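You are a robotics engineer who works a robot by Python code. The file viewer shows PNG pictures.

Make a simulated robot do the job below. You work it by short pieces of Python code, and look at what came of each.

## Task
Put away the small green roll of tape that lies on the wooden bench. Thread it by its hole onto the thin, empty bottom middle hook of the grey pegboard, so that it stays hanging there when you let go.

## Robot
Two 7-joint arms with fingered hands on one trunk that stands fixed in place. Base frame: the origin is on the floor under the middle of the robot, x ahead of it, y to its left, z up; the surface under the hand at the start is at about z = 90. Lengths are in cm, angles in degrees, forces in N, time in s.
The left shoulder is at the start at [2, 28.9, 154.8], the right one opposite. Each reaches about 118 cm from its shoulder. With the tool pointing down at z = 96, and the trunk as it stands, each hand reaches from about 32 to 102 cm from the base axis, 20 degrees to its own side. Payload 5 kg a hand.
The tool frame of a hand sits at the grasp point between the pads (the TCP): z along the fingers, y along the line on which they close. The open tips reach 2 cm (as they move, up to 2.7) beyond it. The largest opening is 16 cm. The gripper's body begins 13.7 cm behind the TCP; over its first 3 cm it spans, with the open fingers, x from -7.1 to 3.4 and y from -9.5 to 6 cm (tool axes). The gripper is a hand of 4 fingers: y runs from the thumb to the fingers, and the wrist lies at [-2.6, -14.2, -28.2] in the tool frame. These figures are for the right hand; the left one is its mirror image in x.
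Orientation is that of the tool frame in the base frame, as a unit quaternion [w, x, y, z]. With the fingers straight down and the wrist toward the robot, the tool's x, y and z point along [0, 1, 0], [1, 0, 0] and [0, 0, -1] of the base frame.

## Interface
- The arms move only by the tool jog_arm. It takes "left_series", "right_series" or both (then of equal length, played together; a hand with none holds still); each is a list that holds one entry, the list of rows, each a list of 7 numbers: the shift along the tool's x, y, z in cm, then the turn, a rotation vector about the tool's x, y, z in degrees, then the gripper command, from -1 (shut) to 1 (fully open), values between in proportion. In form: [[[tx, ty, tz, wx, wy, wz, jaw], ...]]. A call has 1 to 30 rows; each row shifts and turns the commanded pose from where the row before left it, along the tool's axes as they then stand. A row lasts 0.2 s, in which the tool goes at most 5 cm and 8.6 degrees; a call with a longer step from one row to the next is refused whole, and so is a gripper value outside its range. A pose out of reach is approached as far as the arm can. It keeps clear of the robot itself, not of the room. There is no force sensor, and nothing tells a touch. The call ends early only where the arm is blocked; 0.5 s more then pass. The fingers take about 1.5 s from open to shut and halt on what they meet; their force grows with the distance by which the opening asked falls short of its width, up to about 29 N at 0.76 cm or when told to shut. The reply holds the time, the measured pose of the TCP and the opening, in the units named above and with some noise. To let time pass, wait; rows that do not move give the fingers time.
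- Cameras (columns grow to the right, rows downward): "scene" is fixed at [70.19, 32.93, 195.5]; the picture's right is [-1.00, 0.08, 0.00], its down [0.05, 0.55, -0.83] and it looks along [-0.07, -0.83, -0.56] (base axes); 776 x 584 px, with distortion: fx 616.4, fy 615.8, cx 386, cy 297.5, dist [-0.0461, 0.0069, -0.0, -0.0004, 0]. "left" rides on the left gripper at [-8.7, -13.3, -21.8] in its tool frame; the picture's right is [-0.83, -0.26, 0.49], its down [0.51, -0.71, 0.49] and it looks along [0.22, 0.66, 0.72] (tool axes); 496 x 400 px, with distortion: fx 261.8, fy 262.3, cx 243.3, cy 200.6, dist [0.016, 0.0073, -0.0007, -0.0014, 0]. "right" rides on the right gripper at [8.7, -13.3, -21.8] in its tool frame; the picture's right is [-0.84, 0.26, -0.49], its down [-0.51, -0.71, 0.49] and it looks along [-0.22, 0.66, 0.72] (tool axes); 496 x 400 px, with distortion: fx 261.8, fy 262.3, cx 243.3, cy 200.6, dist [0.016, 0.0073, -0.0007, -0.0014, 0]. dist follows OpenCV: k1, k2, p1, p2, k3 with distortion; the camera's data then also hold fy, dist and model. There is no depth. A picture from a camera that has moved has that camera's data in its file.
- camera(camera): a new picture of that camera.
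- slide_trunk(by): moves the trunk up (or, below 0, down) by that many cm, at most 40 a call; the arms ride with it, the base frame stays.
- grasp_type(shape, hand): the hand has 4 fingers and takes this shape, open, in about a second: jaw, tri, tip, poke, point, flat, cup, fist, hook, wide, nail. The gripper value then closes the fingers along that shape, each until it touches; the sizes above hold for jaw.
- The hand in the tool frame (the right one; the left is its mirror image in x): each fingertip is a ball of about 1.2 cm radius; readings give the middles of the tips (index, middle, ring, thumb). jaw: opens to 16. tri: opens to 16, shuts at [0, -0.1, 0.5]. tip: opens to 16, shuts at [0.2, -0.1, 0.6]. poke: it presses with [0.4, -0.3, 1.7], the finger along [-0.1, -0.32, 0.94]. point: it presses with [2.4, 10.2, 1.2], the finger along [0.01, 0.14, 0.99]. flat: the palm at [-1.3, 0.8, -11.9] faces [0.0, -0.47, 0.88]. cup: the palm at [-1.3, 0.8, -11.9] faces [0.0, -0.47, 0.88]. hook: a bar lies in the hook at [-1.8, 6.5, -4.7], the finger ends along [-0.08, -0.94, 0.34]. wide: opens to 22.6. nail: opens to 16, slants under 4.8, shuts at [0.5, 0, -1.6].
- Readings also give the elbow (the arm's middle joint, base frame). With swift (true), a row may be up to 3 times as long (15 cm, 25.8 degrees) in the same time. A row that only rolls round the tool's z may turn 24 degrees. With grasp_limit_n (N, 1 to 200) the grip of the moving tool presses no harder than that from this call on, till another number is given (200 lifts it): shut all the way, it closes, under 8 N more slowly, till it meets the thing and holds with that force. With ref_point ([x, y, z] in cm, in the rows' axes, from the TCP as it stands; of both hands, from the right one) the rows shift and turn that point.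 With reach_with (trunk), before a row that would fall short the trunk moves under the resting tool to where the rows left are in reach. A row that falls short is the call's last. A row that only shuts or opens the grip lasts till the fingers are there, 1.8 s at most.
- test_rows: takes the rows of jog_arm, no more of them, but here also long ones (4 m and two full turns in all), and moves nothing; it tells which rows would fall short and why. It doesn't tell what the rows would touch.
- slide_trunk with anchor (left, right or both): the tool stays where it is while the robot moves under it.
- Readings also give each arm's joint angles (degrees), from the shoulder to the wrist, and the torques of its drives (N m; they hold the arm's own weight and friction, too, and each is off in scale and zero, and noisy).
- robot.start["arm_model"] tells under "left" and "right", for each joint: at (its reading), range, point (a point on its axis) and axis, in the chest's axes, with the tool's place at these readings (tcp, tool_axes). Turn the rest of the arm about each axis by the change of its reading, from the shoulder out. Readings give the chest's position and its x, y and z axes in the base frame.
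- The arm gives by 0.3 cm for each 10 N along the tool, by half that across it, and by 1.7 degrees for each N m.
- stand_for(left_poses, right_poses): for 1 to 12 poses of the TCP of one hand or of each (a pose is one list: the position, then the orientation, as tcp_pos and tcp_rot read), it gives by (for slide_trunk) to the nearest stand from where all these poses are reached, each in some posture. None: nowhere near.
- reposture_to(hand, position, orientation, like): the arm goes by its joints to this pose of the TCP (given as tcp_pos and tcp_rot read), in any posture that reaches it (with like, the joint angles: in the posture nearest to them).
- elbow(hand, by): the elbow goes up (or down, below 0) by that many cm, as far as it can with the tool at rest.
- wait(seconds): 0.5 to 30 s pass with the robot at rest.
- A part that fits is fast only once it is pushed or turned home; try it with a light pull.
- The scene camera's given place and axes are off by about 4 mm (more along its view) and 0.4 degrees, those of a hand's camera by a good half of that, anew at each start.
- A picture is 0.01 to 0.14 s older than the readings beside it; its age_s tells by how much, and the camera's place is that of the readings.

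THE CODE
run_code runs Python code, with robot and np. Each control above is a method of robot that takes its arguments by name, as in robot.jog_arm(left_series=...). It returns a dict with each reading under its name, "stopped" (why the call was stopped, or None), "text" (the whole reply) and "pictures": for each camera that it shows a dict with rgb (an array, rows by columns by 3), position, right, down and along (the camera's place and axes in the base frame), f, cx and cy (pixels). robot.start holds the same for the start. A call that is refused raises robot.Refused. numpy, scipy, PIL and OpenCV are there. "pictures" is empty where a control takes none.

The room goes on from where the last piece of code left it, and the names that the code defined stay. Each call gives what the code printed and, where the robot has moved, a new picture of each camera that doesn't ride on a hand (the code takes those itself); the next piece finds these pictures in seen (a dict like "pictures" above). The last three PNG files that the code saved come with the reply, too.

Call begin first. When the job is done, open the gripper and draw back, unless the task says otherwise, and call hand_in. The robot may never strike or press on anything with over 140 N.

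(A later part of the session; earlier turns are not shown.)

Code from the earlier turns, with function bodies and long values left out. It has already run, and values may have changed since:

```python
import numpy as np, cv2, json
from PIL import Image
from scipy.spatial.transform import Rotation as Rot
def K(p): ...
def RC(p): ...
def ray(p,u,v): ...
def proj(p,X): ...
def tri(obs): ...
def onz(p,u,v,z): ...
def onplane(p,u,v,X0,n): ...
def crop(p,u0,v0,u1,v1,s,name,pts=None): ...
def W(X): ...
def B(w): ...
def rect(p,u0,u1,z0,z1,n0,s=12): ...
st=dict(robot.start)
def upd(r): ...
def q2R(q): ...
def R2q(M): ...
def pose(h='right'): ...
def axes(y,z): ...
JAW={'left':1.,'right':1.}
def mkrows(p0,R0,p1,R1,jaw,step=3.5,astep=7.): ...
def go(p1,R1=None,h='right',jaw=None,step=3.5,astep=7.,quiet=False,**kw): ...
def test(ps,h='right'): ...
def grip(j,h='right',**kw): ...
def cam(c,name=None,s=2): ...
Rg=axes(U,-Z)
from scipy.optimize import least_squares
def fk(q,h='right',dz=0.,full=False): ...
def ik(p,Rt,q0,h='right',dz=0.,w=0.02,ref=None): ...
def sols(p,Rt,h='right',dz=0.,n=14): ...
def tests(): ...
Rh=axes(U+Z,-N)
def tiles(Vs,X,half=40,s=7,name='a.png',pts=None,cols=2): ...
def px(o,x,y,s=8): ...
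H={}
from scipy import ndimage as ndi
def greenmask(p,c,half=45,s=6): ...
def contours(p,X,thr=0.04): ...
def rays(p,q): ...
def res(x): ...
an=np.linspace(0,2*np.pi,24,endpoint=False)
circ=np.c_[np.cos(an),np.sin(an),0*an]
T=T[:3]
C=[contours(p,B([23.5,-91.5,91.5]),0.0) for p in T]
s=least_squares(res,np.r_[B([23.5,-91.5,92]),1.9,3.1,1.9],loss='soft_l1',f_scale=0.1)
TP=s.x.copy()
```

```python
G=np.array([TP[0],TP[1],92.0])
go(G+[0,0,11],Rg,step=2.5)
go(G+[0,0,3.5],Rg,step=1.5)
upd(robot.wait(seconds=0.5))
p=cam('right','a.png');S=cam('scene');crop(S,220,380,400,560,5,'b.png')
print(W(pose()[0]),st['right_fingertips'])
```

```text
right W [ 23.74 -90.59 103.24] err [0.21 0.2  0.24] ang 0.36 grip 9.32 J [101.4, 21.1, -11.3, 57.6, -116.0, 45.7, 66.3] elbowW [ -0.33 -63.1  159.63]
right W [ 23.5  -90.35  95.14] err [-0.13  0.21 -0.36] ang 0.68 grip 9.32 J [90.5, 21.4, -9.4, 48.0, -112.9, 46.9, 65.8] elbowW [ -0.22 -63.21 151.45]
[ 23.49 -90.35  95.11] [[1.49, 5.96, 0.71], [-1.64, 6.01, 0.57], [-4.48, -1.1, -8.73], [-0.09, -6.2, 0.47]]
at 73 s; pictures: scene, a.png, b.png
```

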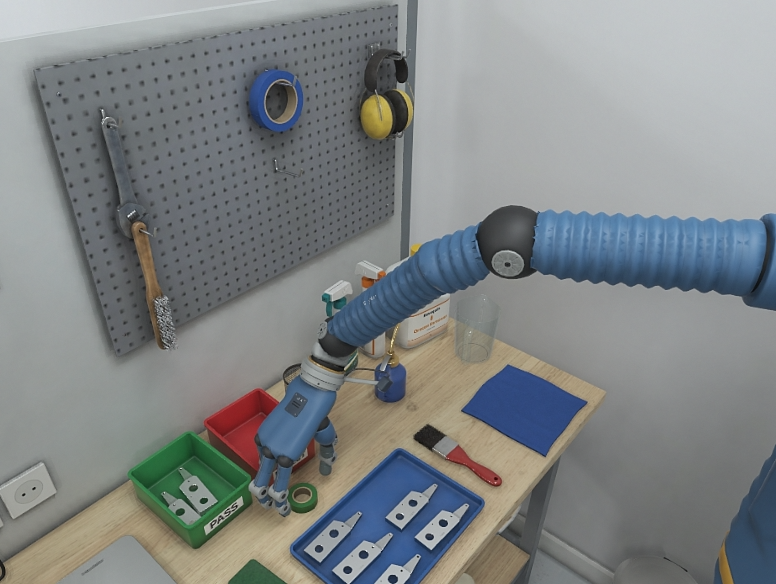

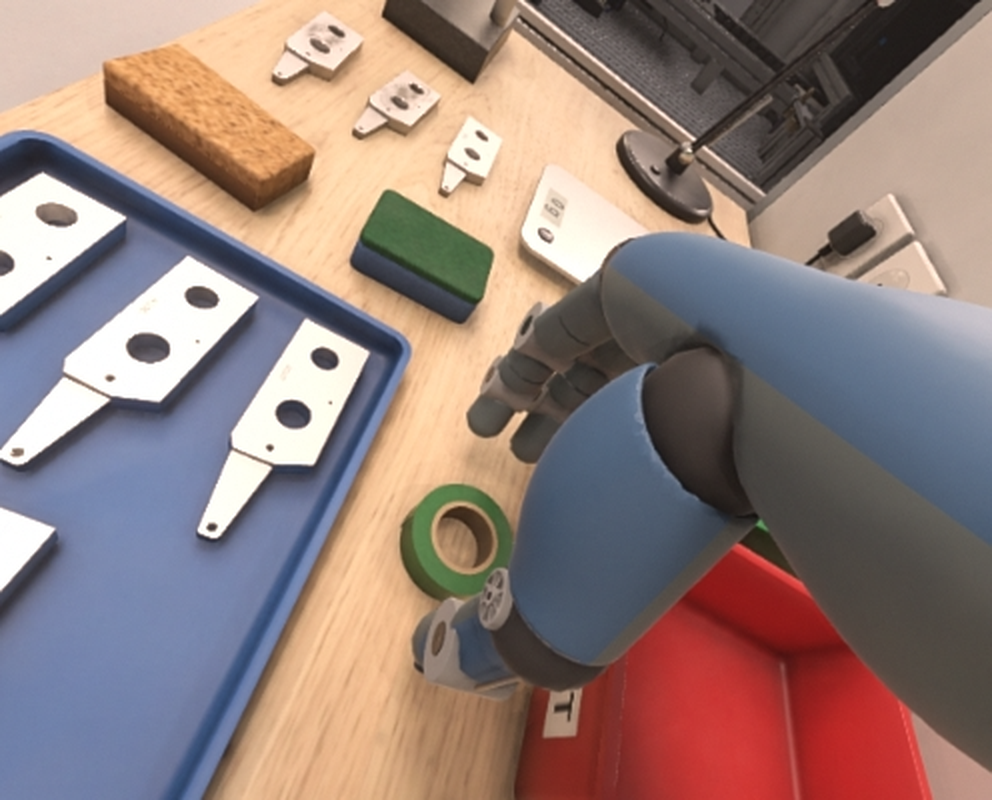

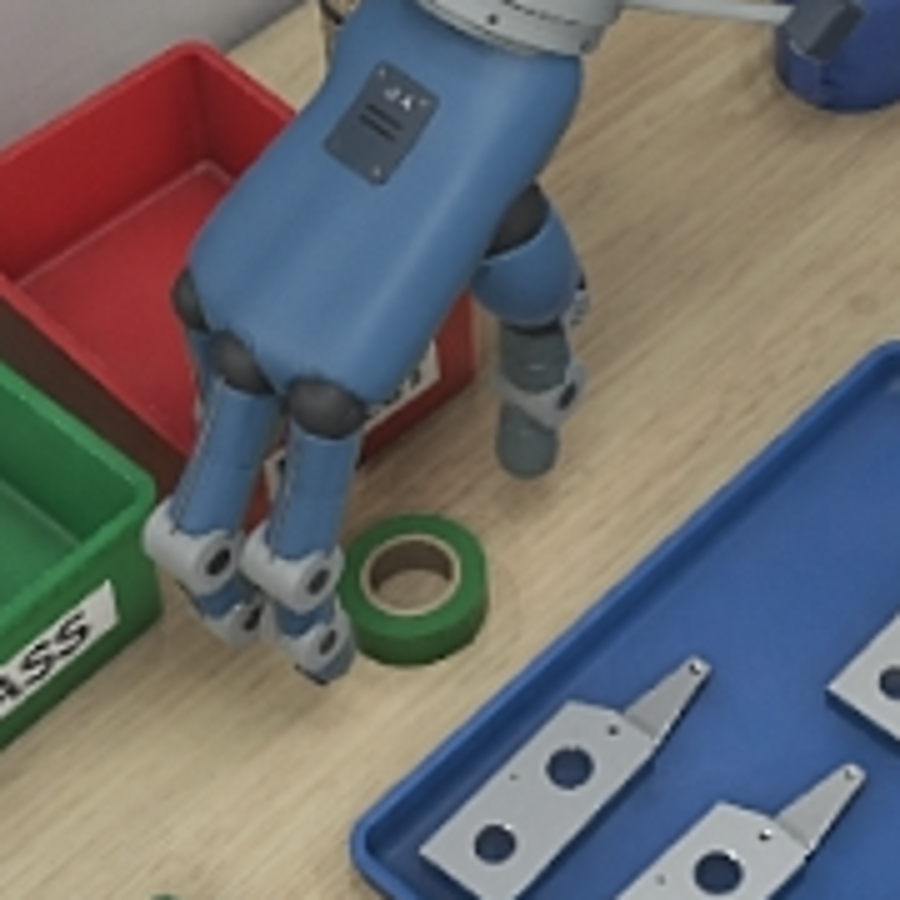

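```python
def avg(n=4,h='right',show=False):
    ps=[];Rs=[]
    for i in range(n):
        upd(robot.wait(seconds=0.5));p,R_=pose(h);ps.append(p);Rs.append(R_)
        if show:print(W(p),np.degrees(Rot.from_matrix(Rg.T@R_).as_rotvec()))
    p=np.mean(ps,0);R_=Rot.from_matrix(np.array(Rs)).mean().as_matrix()
    st[h+'_tcp_pos']=list(p);st[h+'_tcp_rot']=R2q(R_);return p,R_
avg(5,show=True)
for i in range(3):
    upd(robot.jog_arm(right_series=[[[0,0,0,0,0,0,JAW['right']]]]));print('zero row',W(pose()[0]))
avg(3,show=True)
```

```text
[ 23.47 -90.33  95.12] [-0.14  0.56  0.11]
[ 23.48 -90.34  95.11] [-0.14  0.56  0.11]
[ 23.48 -90.33  95.11] [-0.14  0.56  0.11]
[ 23.48 -90.33  95.11] [-0.14  0.56  0.11]
[ 23.49 -90.33  95.11] [-0.14  0.56  0.11]
zero row [ 23.47 -90.33  95.11]
zero row [ 23.47 -90.33  95.11]
zero row [ 23.47 -90.33  95.11]
[ 23.48 -90.34  95.11] [-0.14  0.56  0.11]
[ 23.48 -90.34  95.11] [-0.14  0.56  0.11]
[ 23.48 -90.34  95.11] [-0.14  0.56  0.11]
at 78 s; pictures: scene
```

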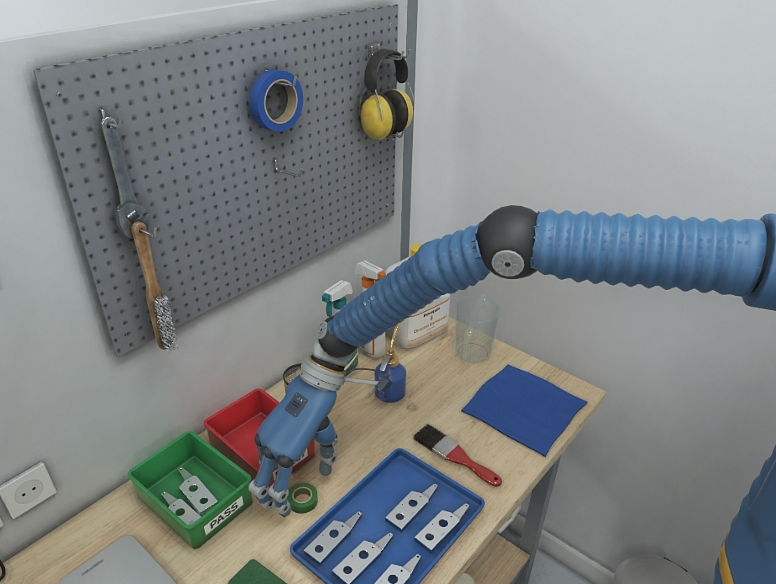

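```python
def fine(p1,R1,tol=0.12,n=3,step=1.0,**kw):
    for i in range(n):
        go(p1,R1,step=step,quiet=True,**kw);upd(robot.wait(seconds=0.5))
        p,Rn=pose();a=np.degrees(np.linalg.norm(Rot.from_matrix(Rn.T@R1).as_rotvec()))
        print('  at',W(p),'err',W(p-p1),'ang',round(a,2),'grip',st['right_grip_width'])
        if np.linalg.norm(p-p1)<tol:break
fine(G+[0,0,0.8],Rg,n=2)
fine(G,Rg,n=2,step=0.5)
p0=cam('right');crop(p0,190,190,310,340,6,'a.png')
print(st['right_fingertips'])
```

```text
at [ 23.27 -90.88  92.78] err [-0.19 -0.3  -0.02] ang 0.04 grip 9.32
  at [ 23.51 -90.45  92.91] err [0.06 0.13 0.11] ang 0.2 grip 9.32
  at [ 23.37 -90.62  92.16] err [-0.09 -0.03  0.16] ang 0.2 grip 9.32
  at [ 23.62 -90.65  92.04] err [ 0.16 -0.06  0.04] ang 0.4 grip 9.31
[[1.49, 5.96, 0.71], [-1.64, 6.01, 0.57], [-4.48, -1.1, -8.73], [-0.09, -6.2, 0.47]]
at 83 s; pictures: scene, a.png
```

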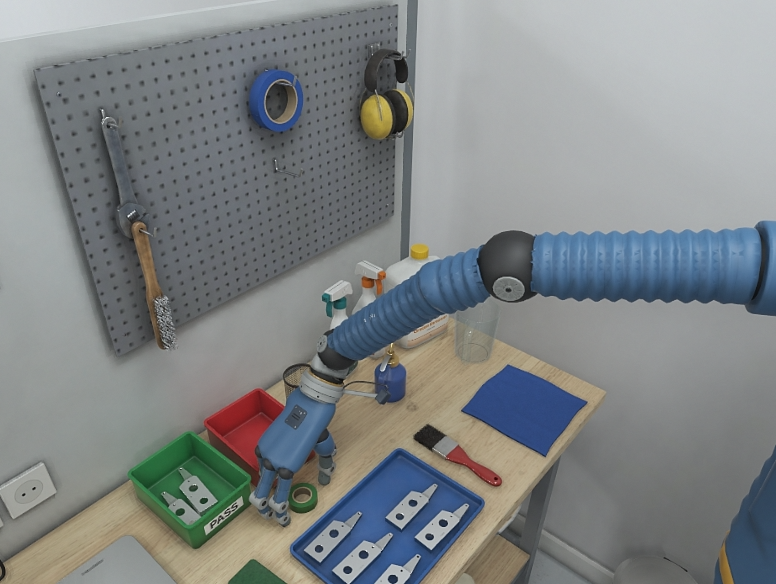

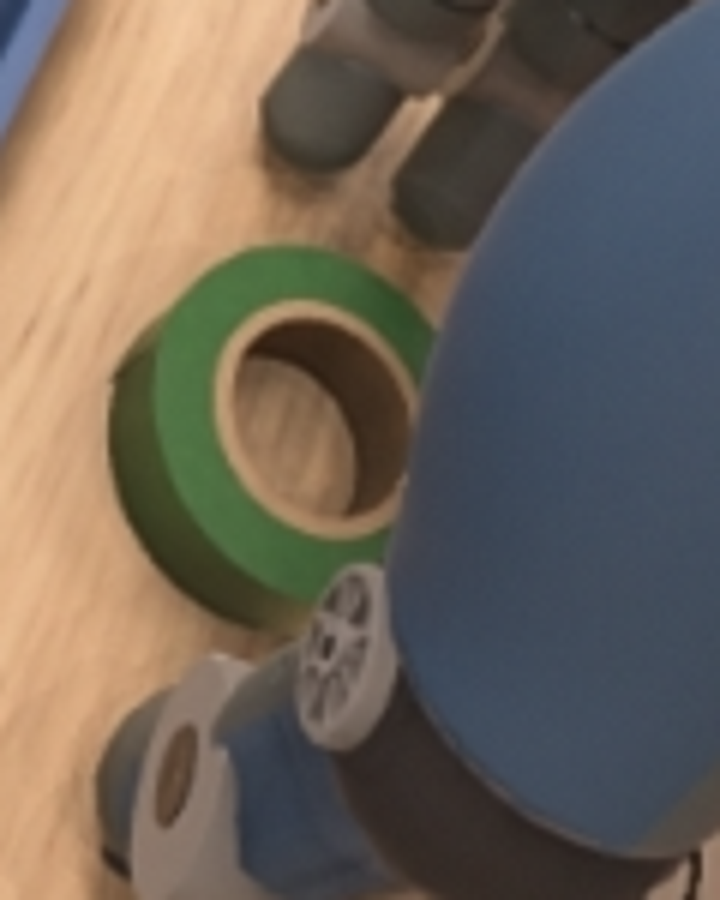

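```python
grip(-0.05,grasp_limit_n=10)
grip(-1,grasp_limit_n=10)
upd(robot.wait(seconds=0.7))
print(W(pose()[0]),st['right_grip_width'],st['right_fingertips'])
p1=cam('right');crop(p1,190,190,310,340,6,'a.png')
S=cam('scene');crop(S,240,440,360,560,7,'b.png')
```

```text
grip 7.96 [[1.47, 5.11, 0.71], [-1.56, 5.11, 0.6], [-4.48, -1.1, -8.73], [0.04, -5.59, 0.49]]
grip 5.73 [[1.55, 3.87, 0.56], [-1.47, 4.03, 0.5], [-4.58, -0.97, -9.83], [0.15, -4.12, 0.41]]
[ 23.64 -90.7   92.16] 5.34 [[1.5, 3.72, 0.57], [-1.5, 3.87, 0.58], [-4.51, -0.65, -10.29], [-0.01, -4.12, 0.55]]
at 85 s; pictures: scene, a.png, b.png
```

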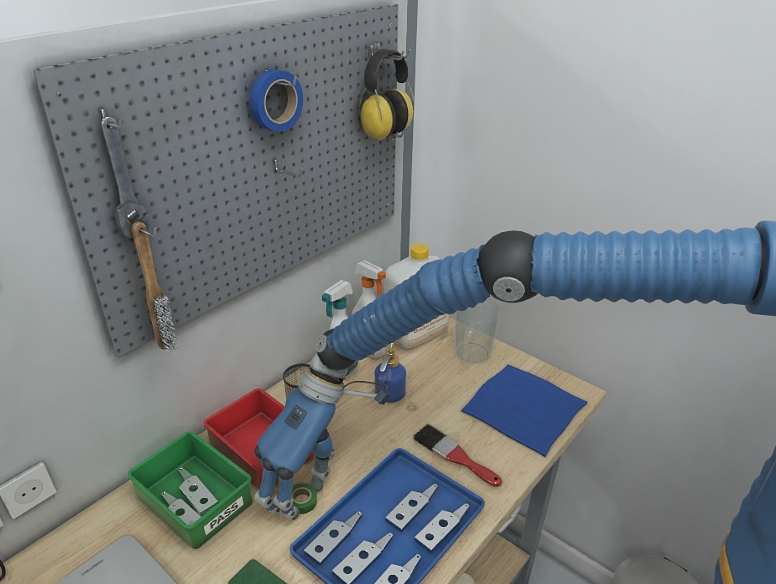

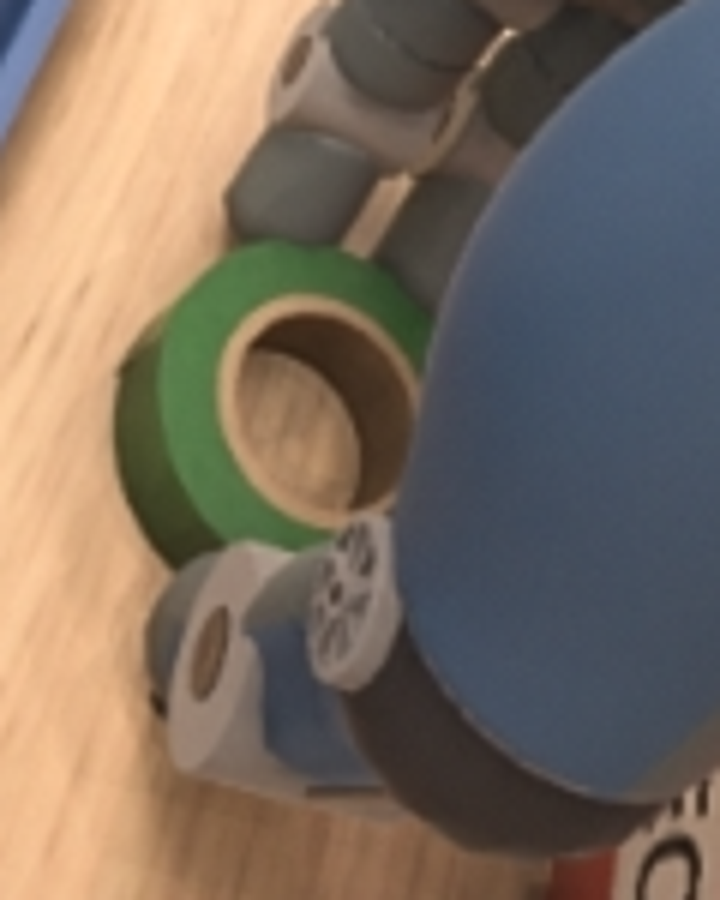

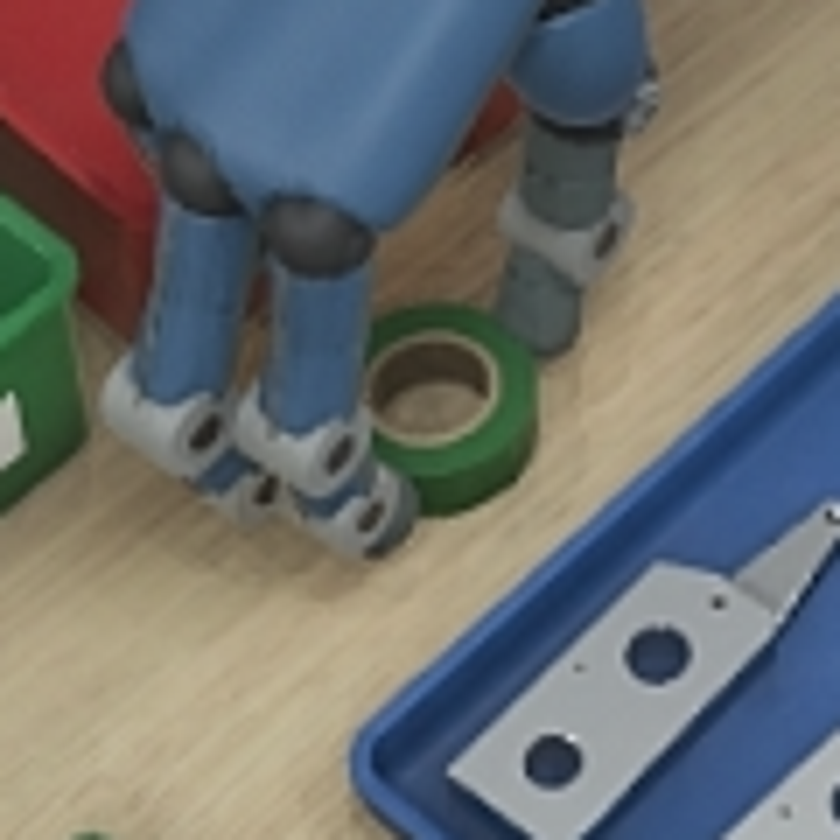

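```python
pg,Rgm=pose()
go(pg+[0,0,2.4],Rg,step=0.6)
upd(robot.wait(seconds=0.5))
p2=cam('right')
go(pg+[0,0,14],Rg,step=1.5)
upd(robot.wait(seconds=1))
p3=cam('right');print(st['right_grip_width'],st['right_fingertips'])
Image.fromarray(np.hstack([crop(p,200,215,280,305,6,'t.jpg') for p in (p1,p2,p3)])).save('a.png')
```

```text
right W [ 23.46 -90.5   94.27] err [-0.26  0.02 -0.29] ang 0.26 grip 5.32 J [89.0, 22.0, -7.5, 46.5, -114.0, 46.1, 65.8] elbowW [ -0.29 -63.22 150.66]
right W [ 23.71 -90.58 106.07] err [-0.03  0.13 -0.09] ang 0.32 grip 5.4 J [105.0, 20.8, -12.6, 60.4, -116.3, 46.2, 66.5] elbowW [ -0.42 -62.72 162.34]
5.4 [[1.5, 3.72, 0.57], [-1.5, 3.87, 0.58], [-4.51, -0.65, -10.29], [0.14, -4.15, 0.42]]
at 90 s; pictures: scene, a.png
```

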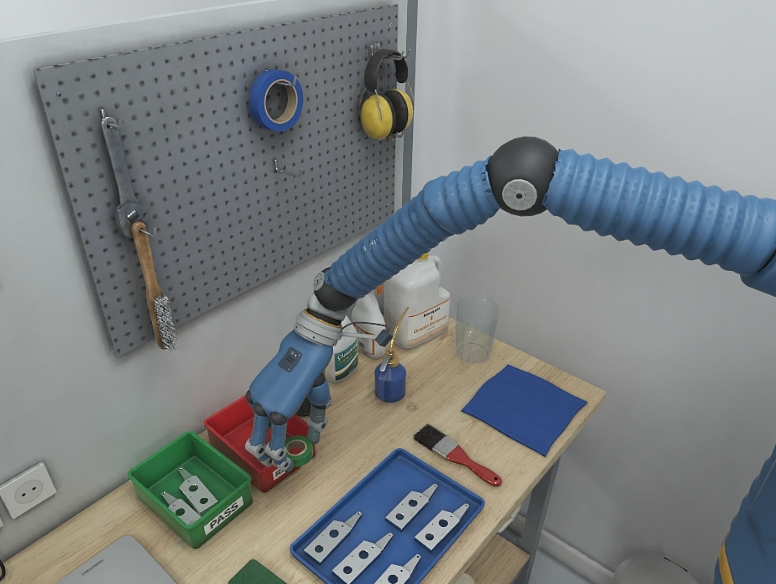

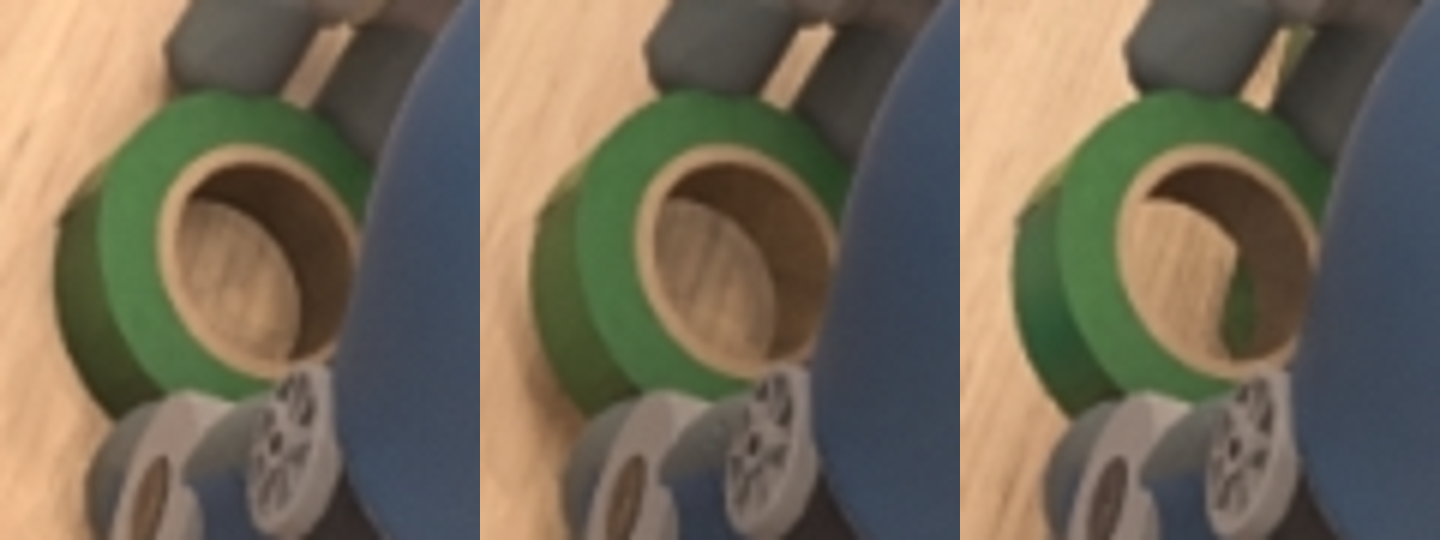

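```python
test([(B([17,-86,128]),Rg),(B([3,-97,143]),Rh),(B([-0.6,-107,147.7]),Rh),(B([-0.6,-117,146]),Rh)])
go(B([17,-86,128]),Rg,step=2.5)
go(B([3,-97,143]),Rh,step=2,astep=4.5)
go(B([-0.6,-104,147.7]),Rh,step=1.5)
upd(robot.wait(seconds=1))
p4=cam('right','b.png');print(st['right_grip_width'],st['right_fingertips'])
Image.fromarray(np.hstack([crop(p,200,215,280,305,8,'t.jpg') for p in (p3,p4)])).save('a.png')
```

```text
every row is in reach
right fingertips at the last pose, as now bent (base frame): [[83.6, -82.9, 147.7], [82.2, -84.3, 150.0], [70.8, -80.1, 148.8], [78.8, -87.3, 143.2]]
right W [ 17.13 -86.08 128.26] err [0.15 0.03 0.26] ang 0.23 grip 5.29 J [134.0, 17.8, -23.8, 83.5, -123.0, 51.0, 68.9] elbowW [ -5.24 -55.39 181.72]
right W [  2.96 -97.19 142.9 ] err [ 0.1  -0.16 -0.1 ] ang 0.27 grip 5.35 J [132.2, 40.3, -14.9, 117.0, -26.9, 105.4, -62.1] elbowW [-19.45 -62.45 174.97]
right W [  -0.6  -103.71  147.63] err [-0.2   0.21 -0.07] ang 0.15 grip 5.26 J [139.4, 41.0, -21.6, 110.2, -28.6, 95.5, -55.6] elbowW [-22.45 -60.84 177.81]
5.26 [[1.6, 3.59, 0.63], [-1.47, 3.84, 0.58], [-4.51, -0.65, -10.29], [0.07, -4.11, 0.49]]
at 101 s; pictures: scene, b.png, a.png
```

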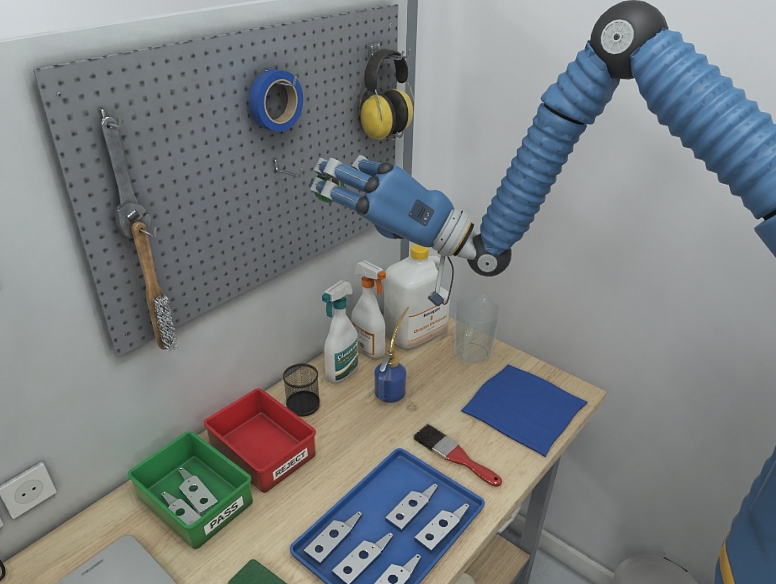

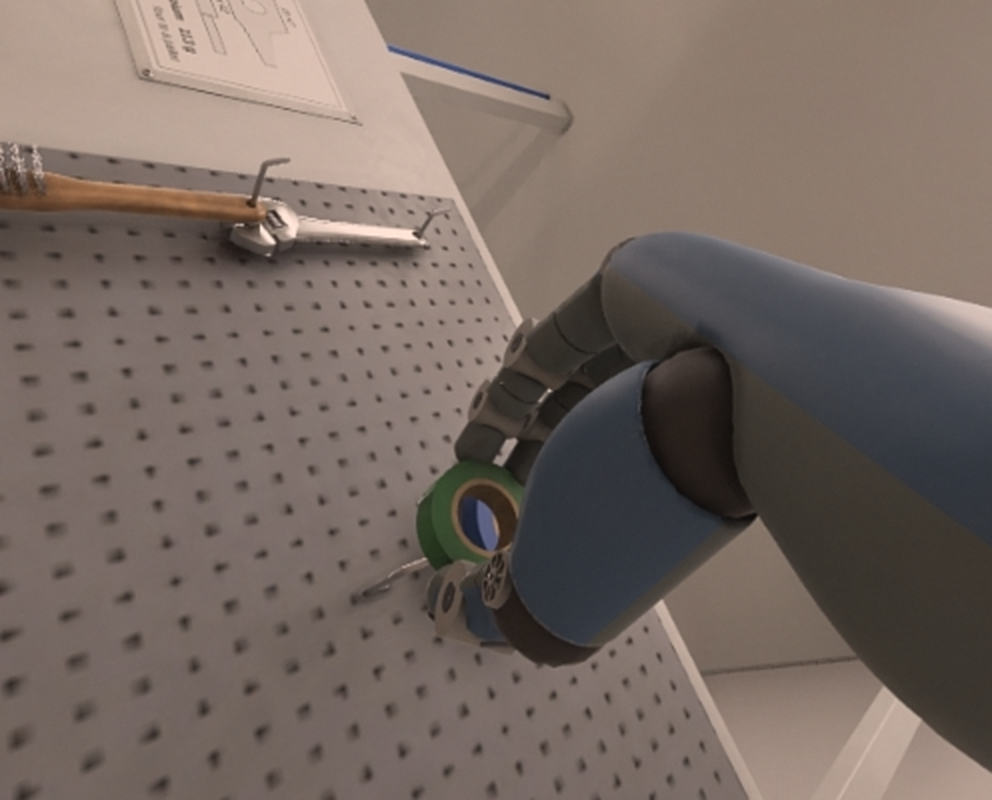

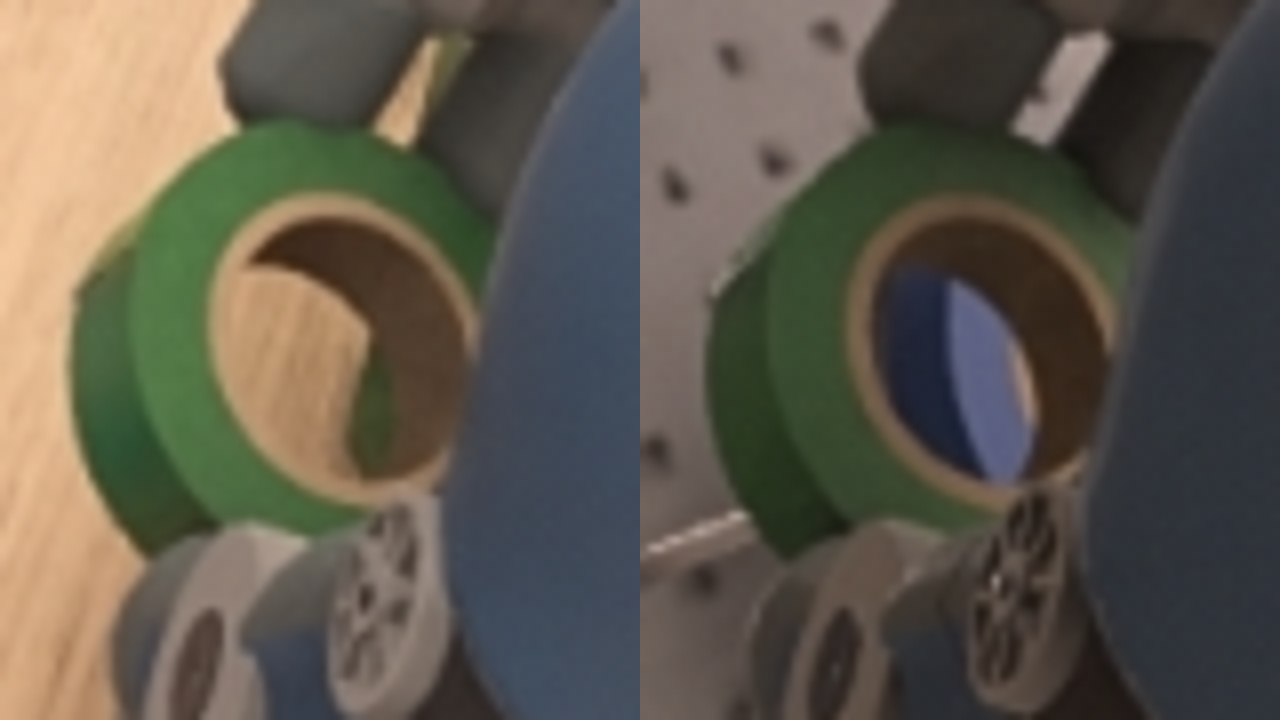

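```python
pt,Rt=pose()
near=[(872,345),(885,275),(915,235),(960,217),(1010,225),(1060,265),(1095,320),(1105,350),(880,400),(910,450),(960,482),(1000,490)]
far=[(905,263),(950,277),(1000,315),(1030,375),(1040,430),(1030,475)]
def topx(L):return np.array([px((200,215),x-640,y) for x,y in L])
oc=Rt.T@(p4['position']-pt)
dn=rays(p4,topx(near))@Rt;df=rays(p4,topx(far))@Rt
def f(x,z0):
    a=oc+dn*((z0-oc[2])/dn[:,2])[:,None];b=oc+df*((z0+x[3]-oc[2])/df[:,2])[:,None]
    return np.r_[np.linalg.norm(a[:,:2]-x[:2],axis=1)-x[2],np.linalg.norm(b[:,:2]-x[:2],axis=1)-x[2]]
for z0 in (0,0.15,0.3):
    s=least_squares(f,[0,0,1.7,1.9],args=(z0,));print(z0,s.x,np.std(s.fun))
print('from grasp pose',Rgm.T@(TP[:3]-pg))
s=least_squares(f,[0,0,1.7,1.9],args=(0.15,));RC0=np.array([s.x[0],s.x[1],0.15]);RI=s.x[2];TH=s.x[3]
def model():
    pt,Rt=pose()
    ring=np.vstack([RC0+circ*RI,RC0+circ*RI+[0,0,TH]])@Rt.T+pt
    hk=np.vstack([np.linspace(H['tip'],H['bend'],4),np.linspace(H['bend'],H['base'],6)])
    return np.vstack([ring,hk])
crop(p4,160,215,280,315,9,'a.png',proj(p4,model()));None
```

```text
0 [ 0.14 -0.18  1.75  1.74] 0.047400373556529464
0.15 [ 0.08 -0.09  1.76  1.75] 0.047726240088374464
0.3 [0.02 0.   1.77 1.77] 0.04805210662022305
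from grasp pose [ 0.11 -0.18  0.29]
at 101 s; pictures: a.png
```

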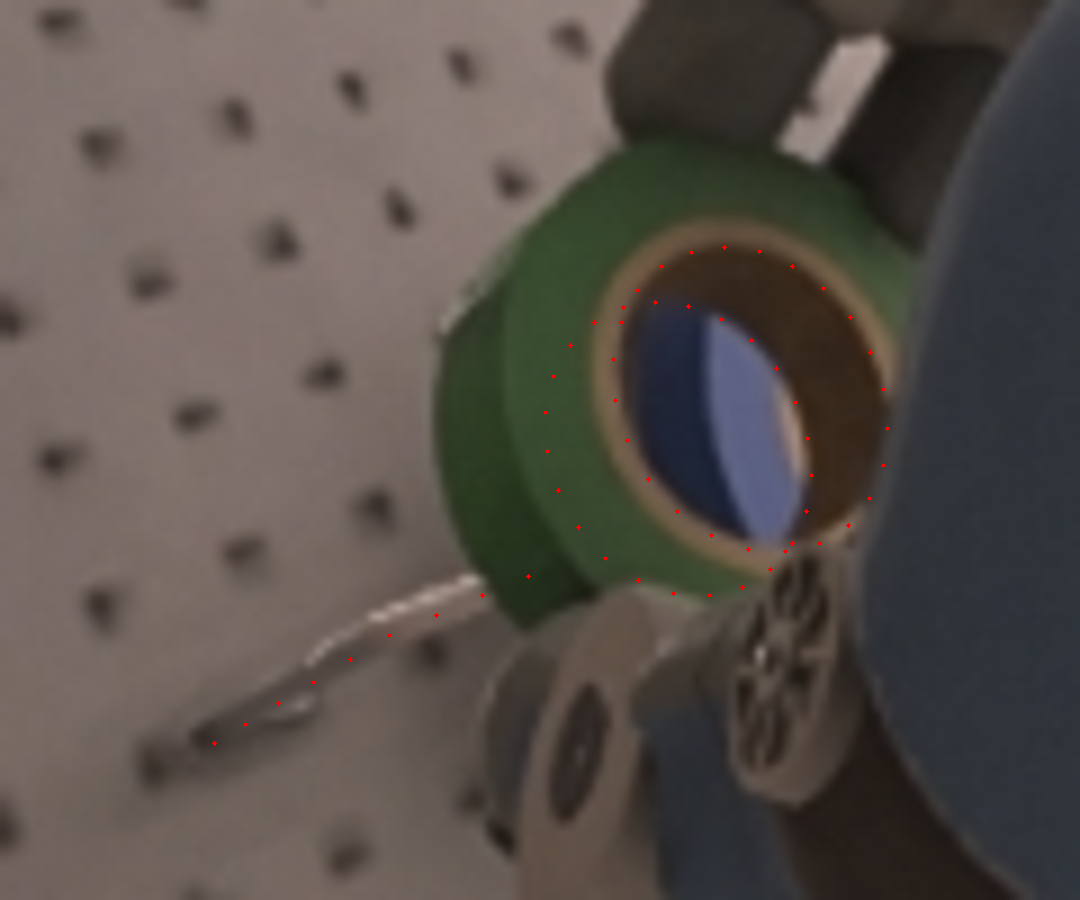

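```python
def tcp_for(u,n,z,R_=Rh): # roll near-face centre -> TCP
    return B([u,n,z])-R_@RC0
fine(tcp_for(-0.6,-109.0,147.75),Rh,n=3)
p5=cam('right');crop(p5,170,215,280,305,10,'a.png',proj(p5,model()))
S=cam('scene');pt,Rt=pose()
off=np.array([-1.9,-5.7])
ft=np.array(st['right_fingertips'])@Rt.T+pt
outer=np.vstack([RC0+circ*3.12,RC0+circ*3.12+[0,0,TH]])@Rt.T+pt
a=crop(S,265,145,345,215,9,'t.jpg',proj(S,np.vstack([outer,ft,model()[48:]]))+off);b=crop(S,265,145,345,215,9,'t.jpg')
Image.fromarray(np.hstack([a,b])).save('b.png')
```

```text
at [  -0.52 -109.06  147.93] err [ 0.07 -0.21  0.06] ang 0.42 grip 5.26
  at [  -0.64 -108.8   147.85] err [-0.05  0.05 -0.02] ang 0.3 grip 5.26
at 105 s; pictures: scene, a.png, b.png
```

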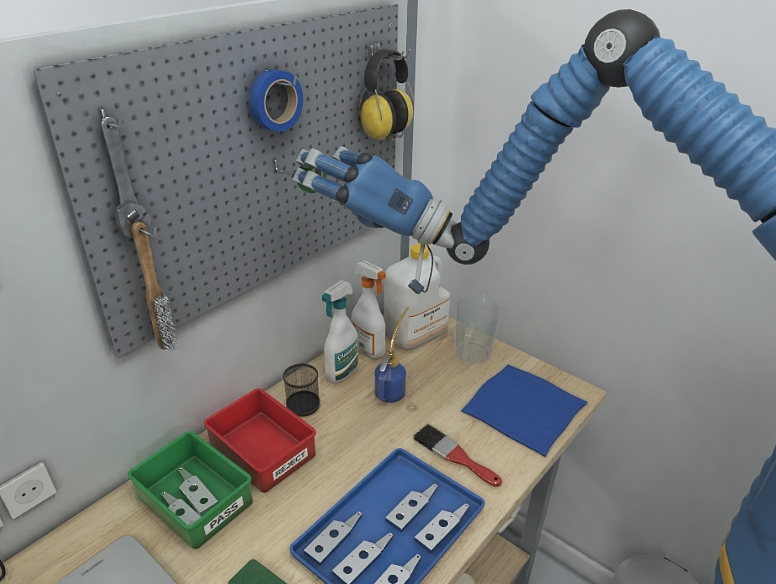

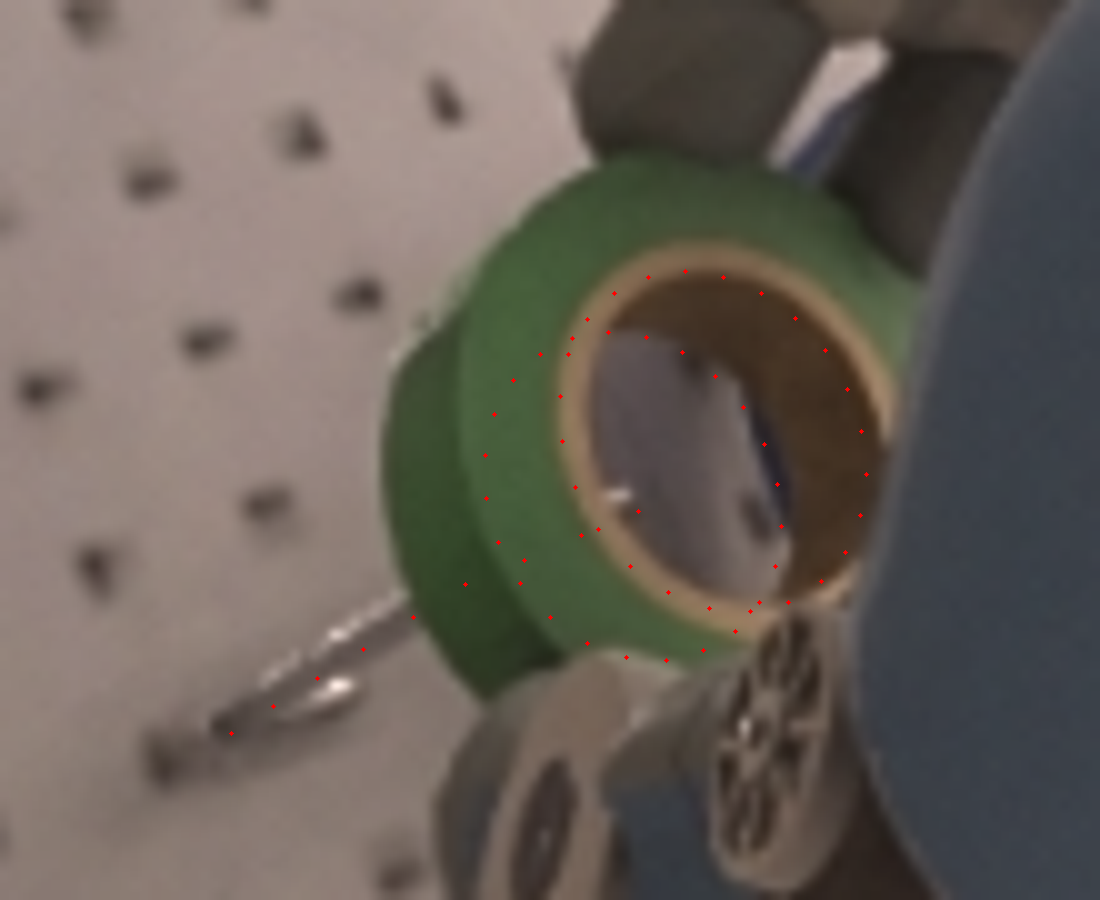

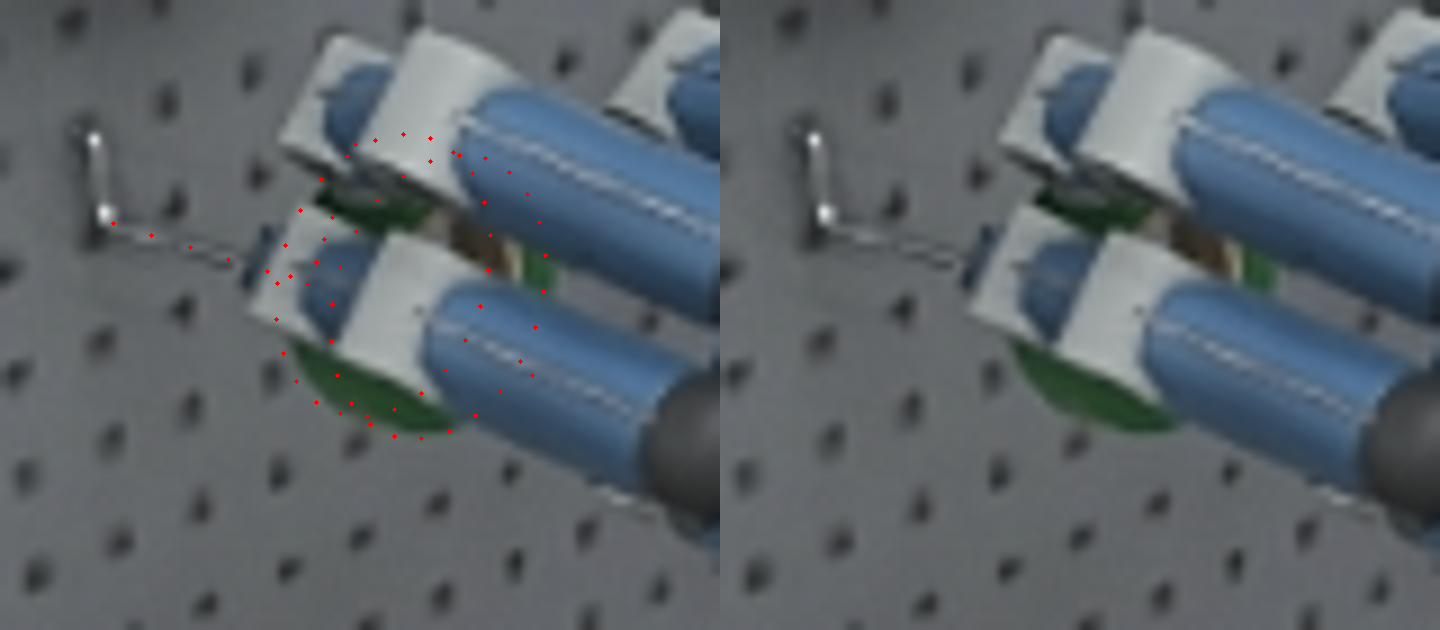

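```python
ims=[]
for n in (-110.0,-111.0,-112.0):
    fine(tcp_for(-0.5,n,147.62),Rh,n=2,tol=0.25,step=0.4)
    p=cam('right');ims.append(crop(p,190,220,270,300,6,'t.jpg',proj(p,model()[48:])))
Image.fromarray(np.hstack(ims)).save('a.png')
S=cam('scene');pt,Rt=pose()
outer=np.vstack([RC0+circ*3.12,RC0+circ*3.12+[0,0,TH]])@Rt.T+pt
crop(S,260,140,340,210,9,'b.png',proj(S,np.vstack([outer,model()[48:]]))+off);print(st['right_fingertips'])
```

```text
at [  -0.61 -109.81  147.86] err [-0.12  0.04  0.12] ang 0.23 grip 5.26
  at [  -0.5  -110.88  147.55] err [-0.01 -0.03 -0.19] ang 0.4 grip 5.26
  at [  -0.36 -111.81  147.87] err [0.13 0.04 0.13] ang 0.4 grip 5.26
[[1.6, 3.59, 0.63], [-1.47, 3.84, 0.58], [-4.51, -0.65, -10.29], [0.07, -4.11, 0.49]]
at 110 s; pictures: scene, a.png, b.png
```

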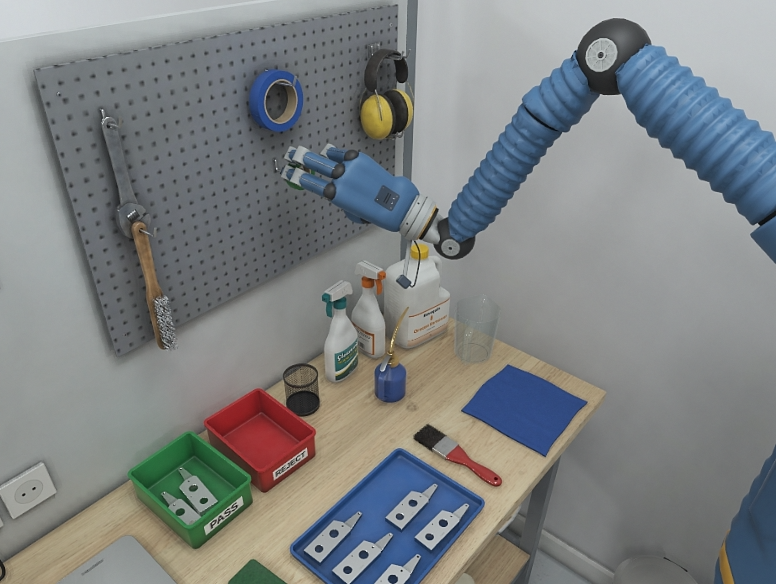

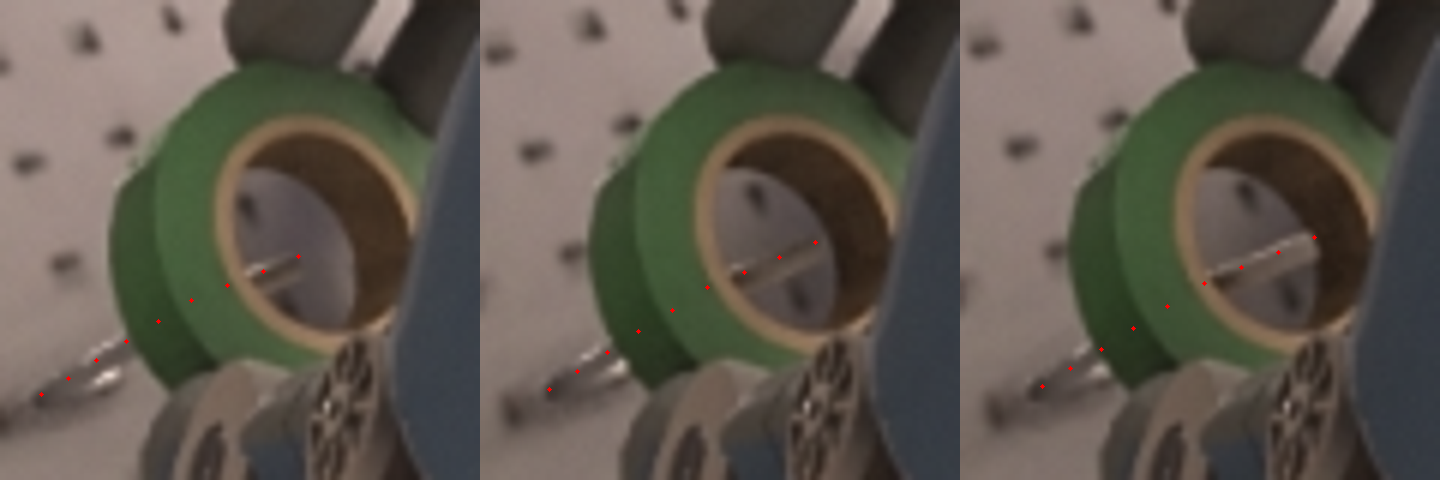

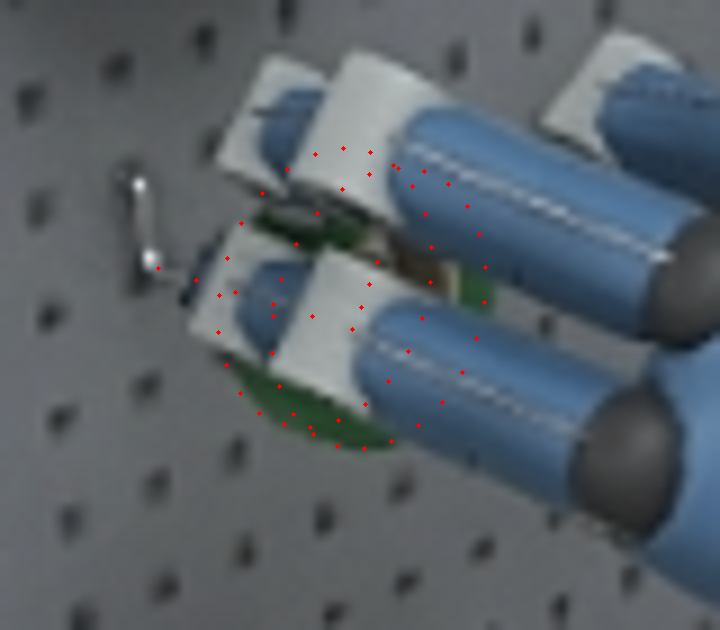

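```python
ims=[]
for n,z in ((-113.3,147.55),(-114.8,146.8),(-116.0,146.1)):
    fine(tcp_for(-0.55,n,z),Rh,n=2,tol=0.25,step=0.4)
    p=cam('right');ims.append(crop(p,195,215,285,300,5,'t.jpg',proj(p,model()[48:])))
Image.fromarray(np.hstack(ims)).save('a.png')
S=cam('scene');pt,Rt=pose()
outer=np.vstack([RC0+circ*3.12,RC0+circ*3.12+[0,0,TH]])@Rt.T+pt
crop(S,250,120,350,220,8,'b.png',proj(S,np.vstack([outer,model()[48:]]))+off);print(st['right_fingertips'])
```

```text
at [  -0.55 -113.12  147.65] err [-0.01  0.03 -0.02] ang 0.42 grip 5.26
  at [  -0.54 -114.72  146.74] err [ 0.   -0.07 -0.18] ang 0.37 grip 5.26
  at [  -0.68 -115.9   146.33] err [-0.14 -0.05  0.11] ang 0.49 grip 5.29
[[1.52, 3.66, 0.66], [-1.57, 3.82, 0.64], [-4.51, -0.65, -10.29], [0.07, -4.11, 0.49]]
at 116 s; pictures: scene, a.png, b.png
```

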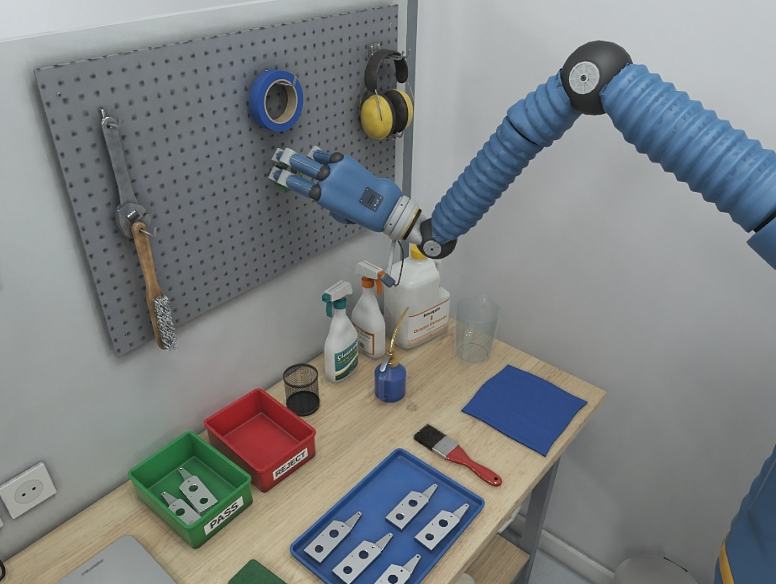

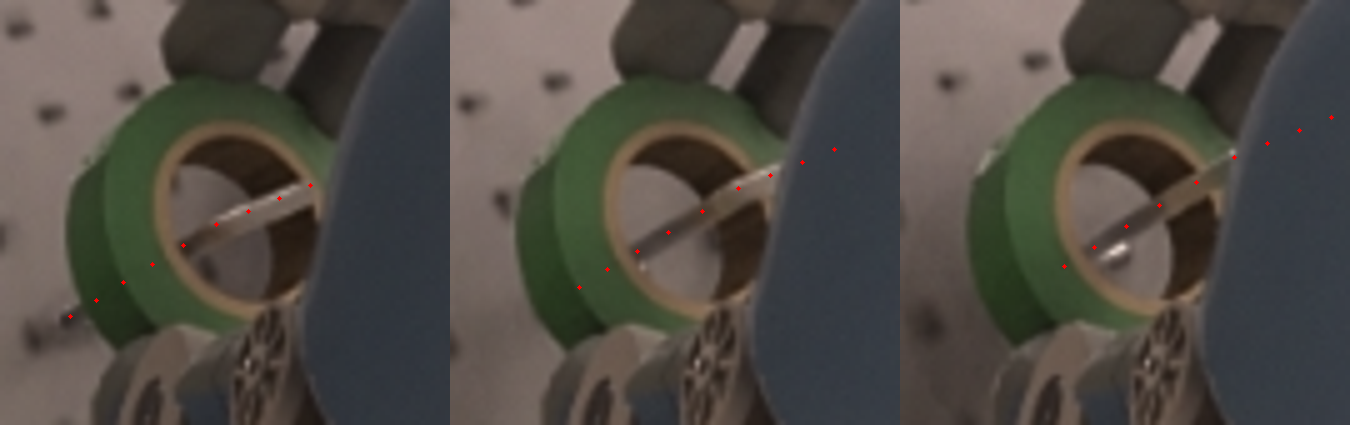

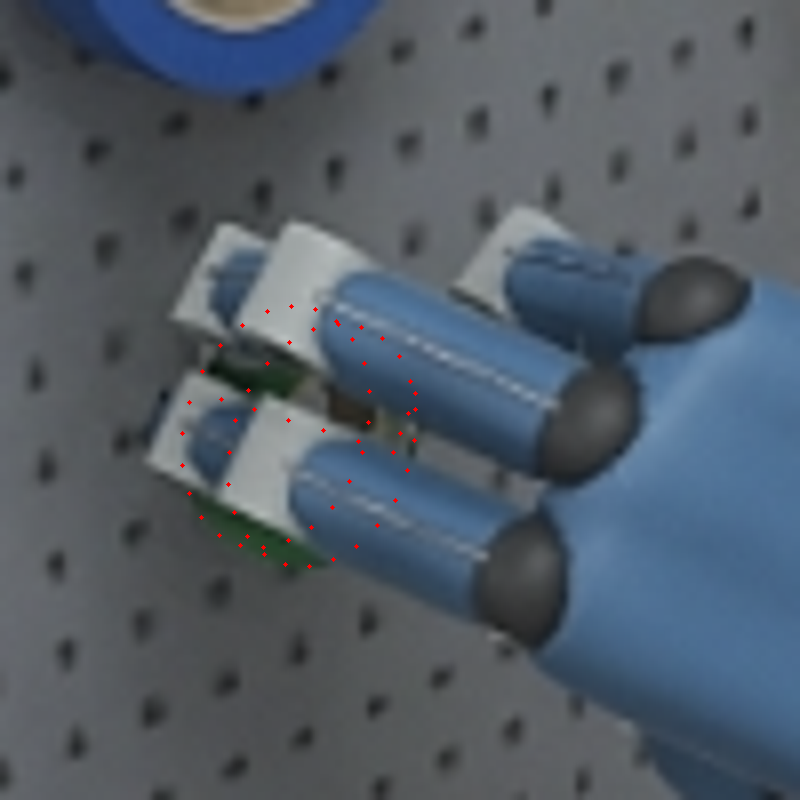

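```python
fine(tcp_for(-0.62,-116.1,145.4),Rh,n=2,tol=0.2,step=0.3)
ims=[];p=cam('right');ims.append(crop(p,195,205,285,305,5,'t.jpg'))
grip(-0.2)
upd(robot.wait(seconds=0.7))
p=cam('right');ims.append(crop(p,195,205,285,305,5,'t.jpg'))
grip(0.0);grip(0.2)
upd(robot.wait(seconds=1.5))
p=cam('right');ims.append(crop(p,195,205,285,305,5,'t.jpg'))
Image.fromarray(np.hstack(ims)).save('a.png')
S=cam('scene');crop(S,250,120,350,220,8,'b.png');print(W(pose()[0]),st['right_grip_width'],st['right_fingertips'])
```

```text
at [  -0.51 -116.07  145.59] err [ 0.1  -0.12  0.07] ang 0.39 grip 5.31
grip 6.34 [[1.58, 4.37, 0.54], [-1.6, 4.4, 0.57], [-4.5, -1.1, -8.8], [-0.02, -4.65, 0.48]]
grip 7.84 [[1.46, 5.19, 0.55], [-1.66, 5.25, 0.65], [-4.52, -1.11, -8.75], [0.03, -5.37, 0.44]]
grip 9.25 [[1.51, 5.89, 0.62], [-1.63, 5.99, 0.55], [-4.52, -1.11, -8.75], [0.01, -6.11, 0.49]]
[  -0.51 -116.06  145.6 ] 9.25 [[1.51, 5.89, 0.62], [-1.63, 5.99, 0.55], [-4.52, -1.11, -8.75], [0.01, -6.11, 0.49]]
at 123 s; pictures: scene, a.png, b.png
```

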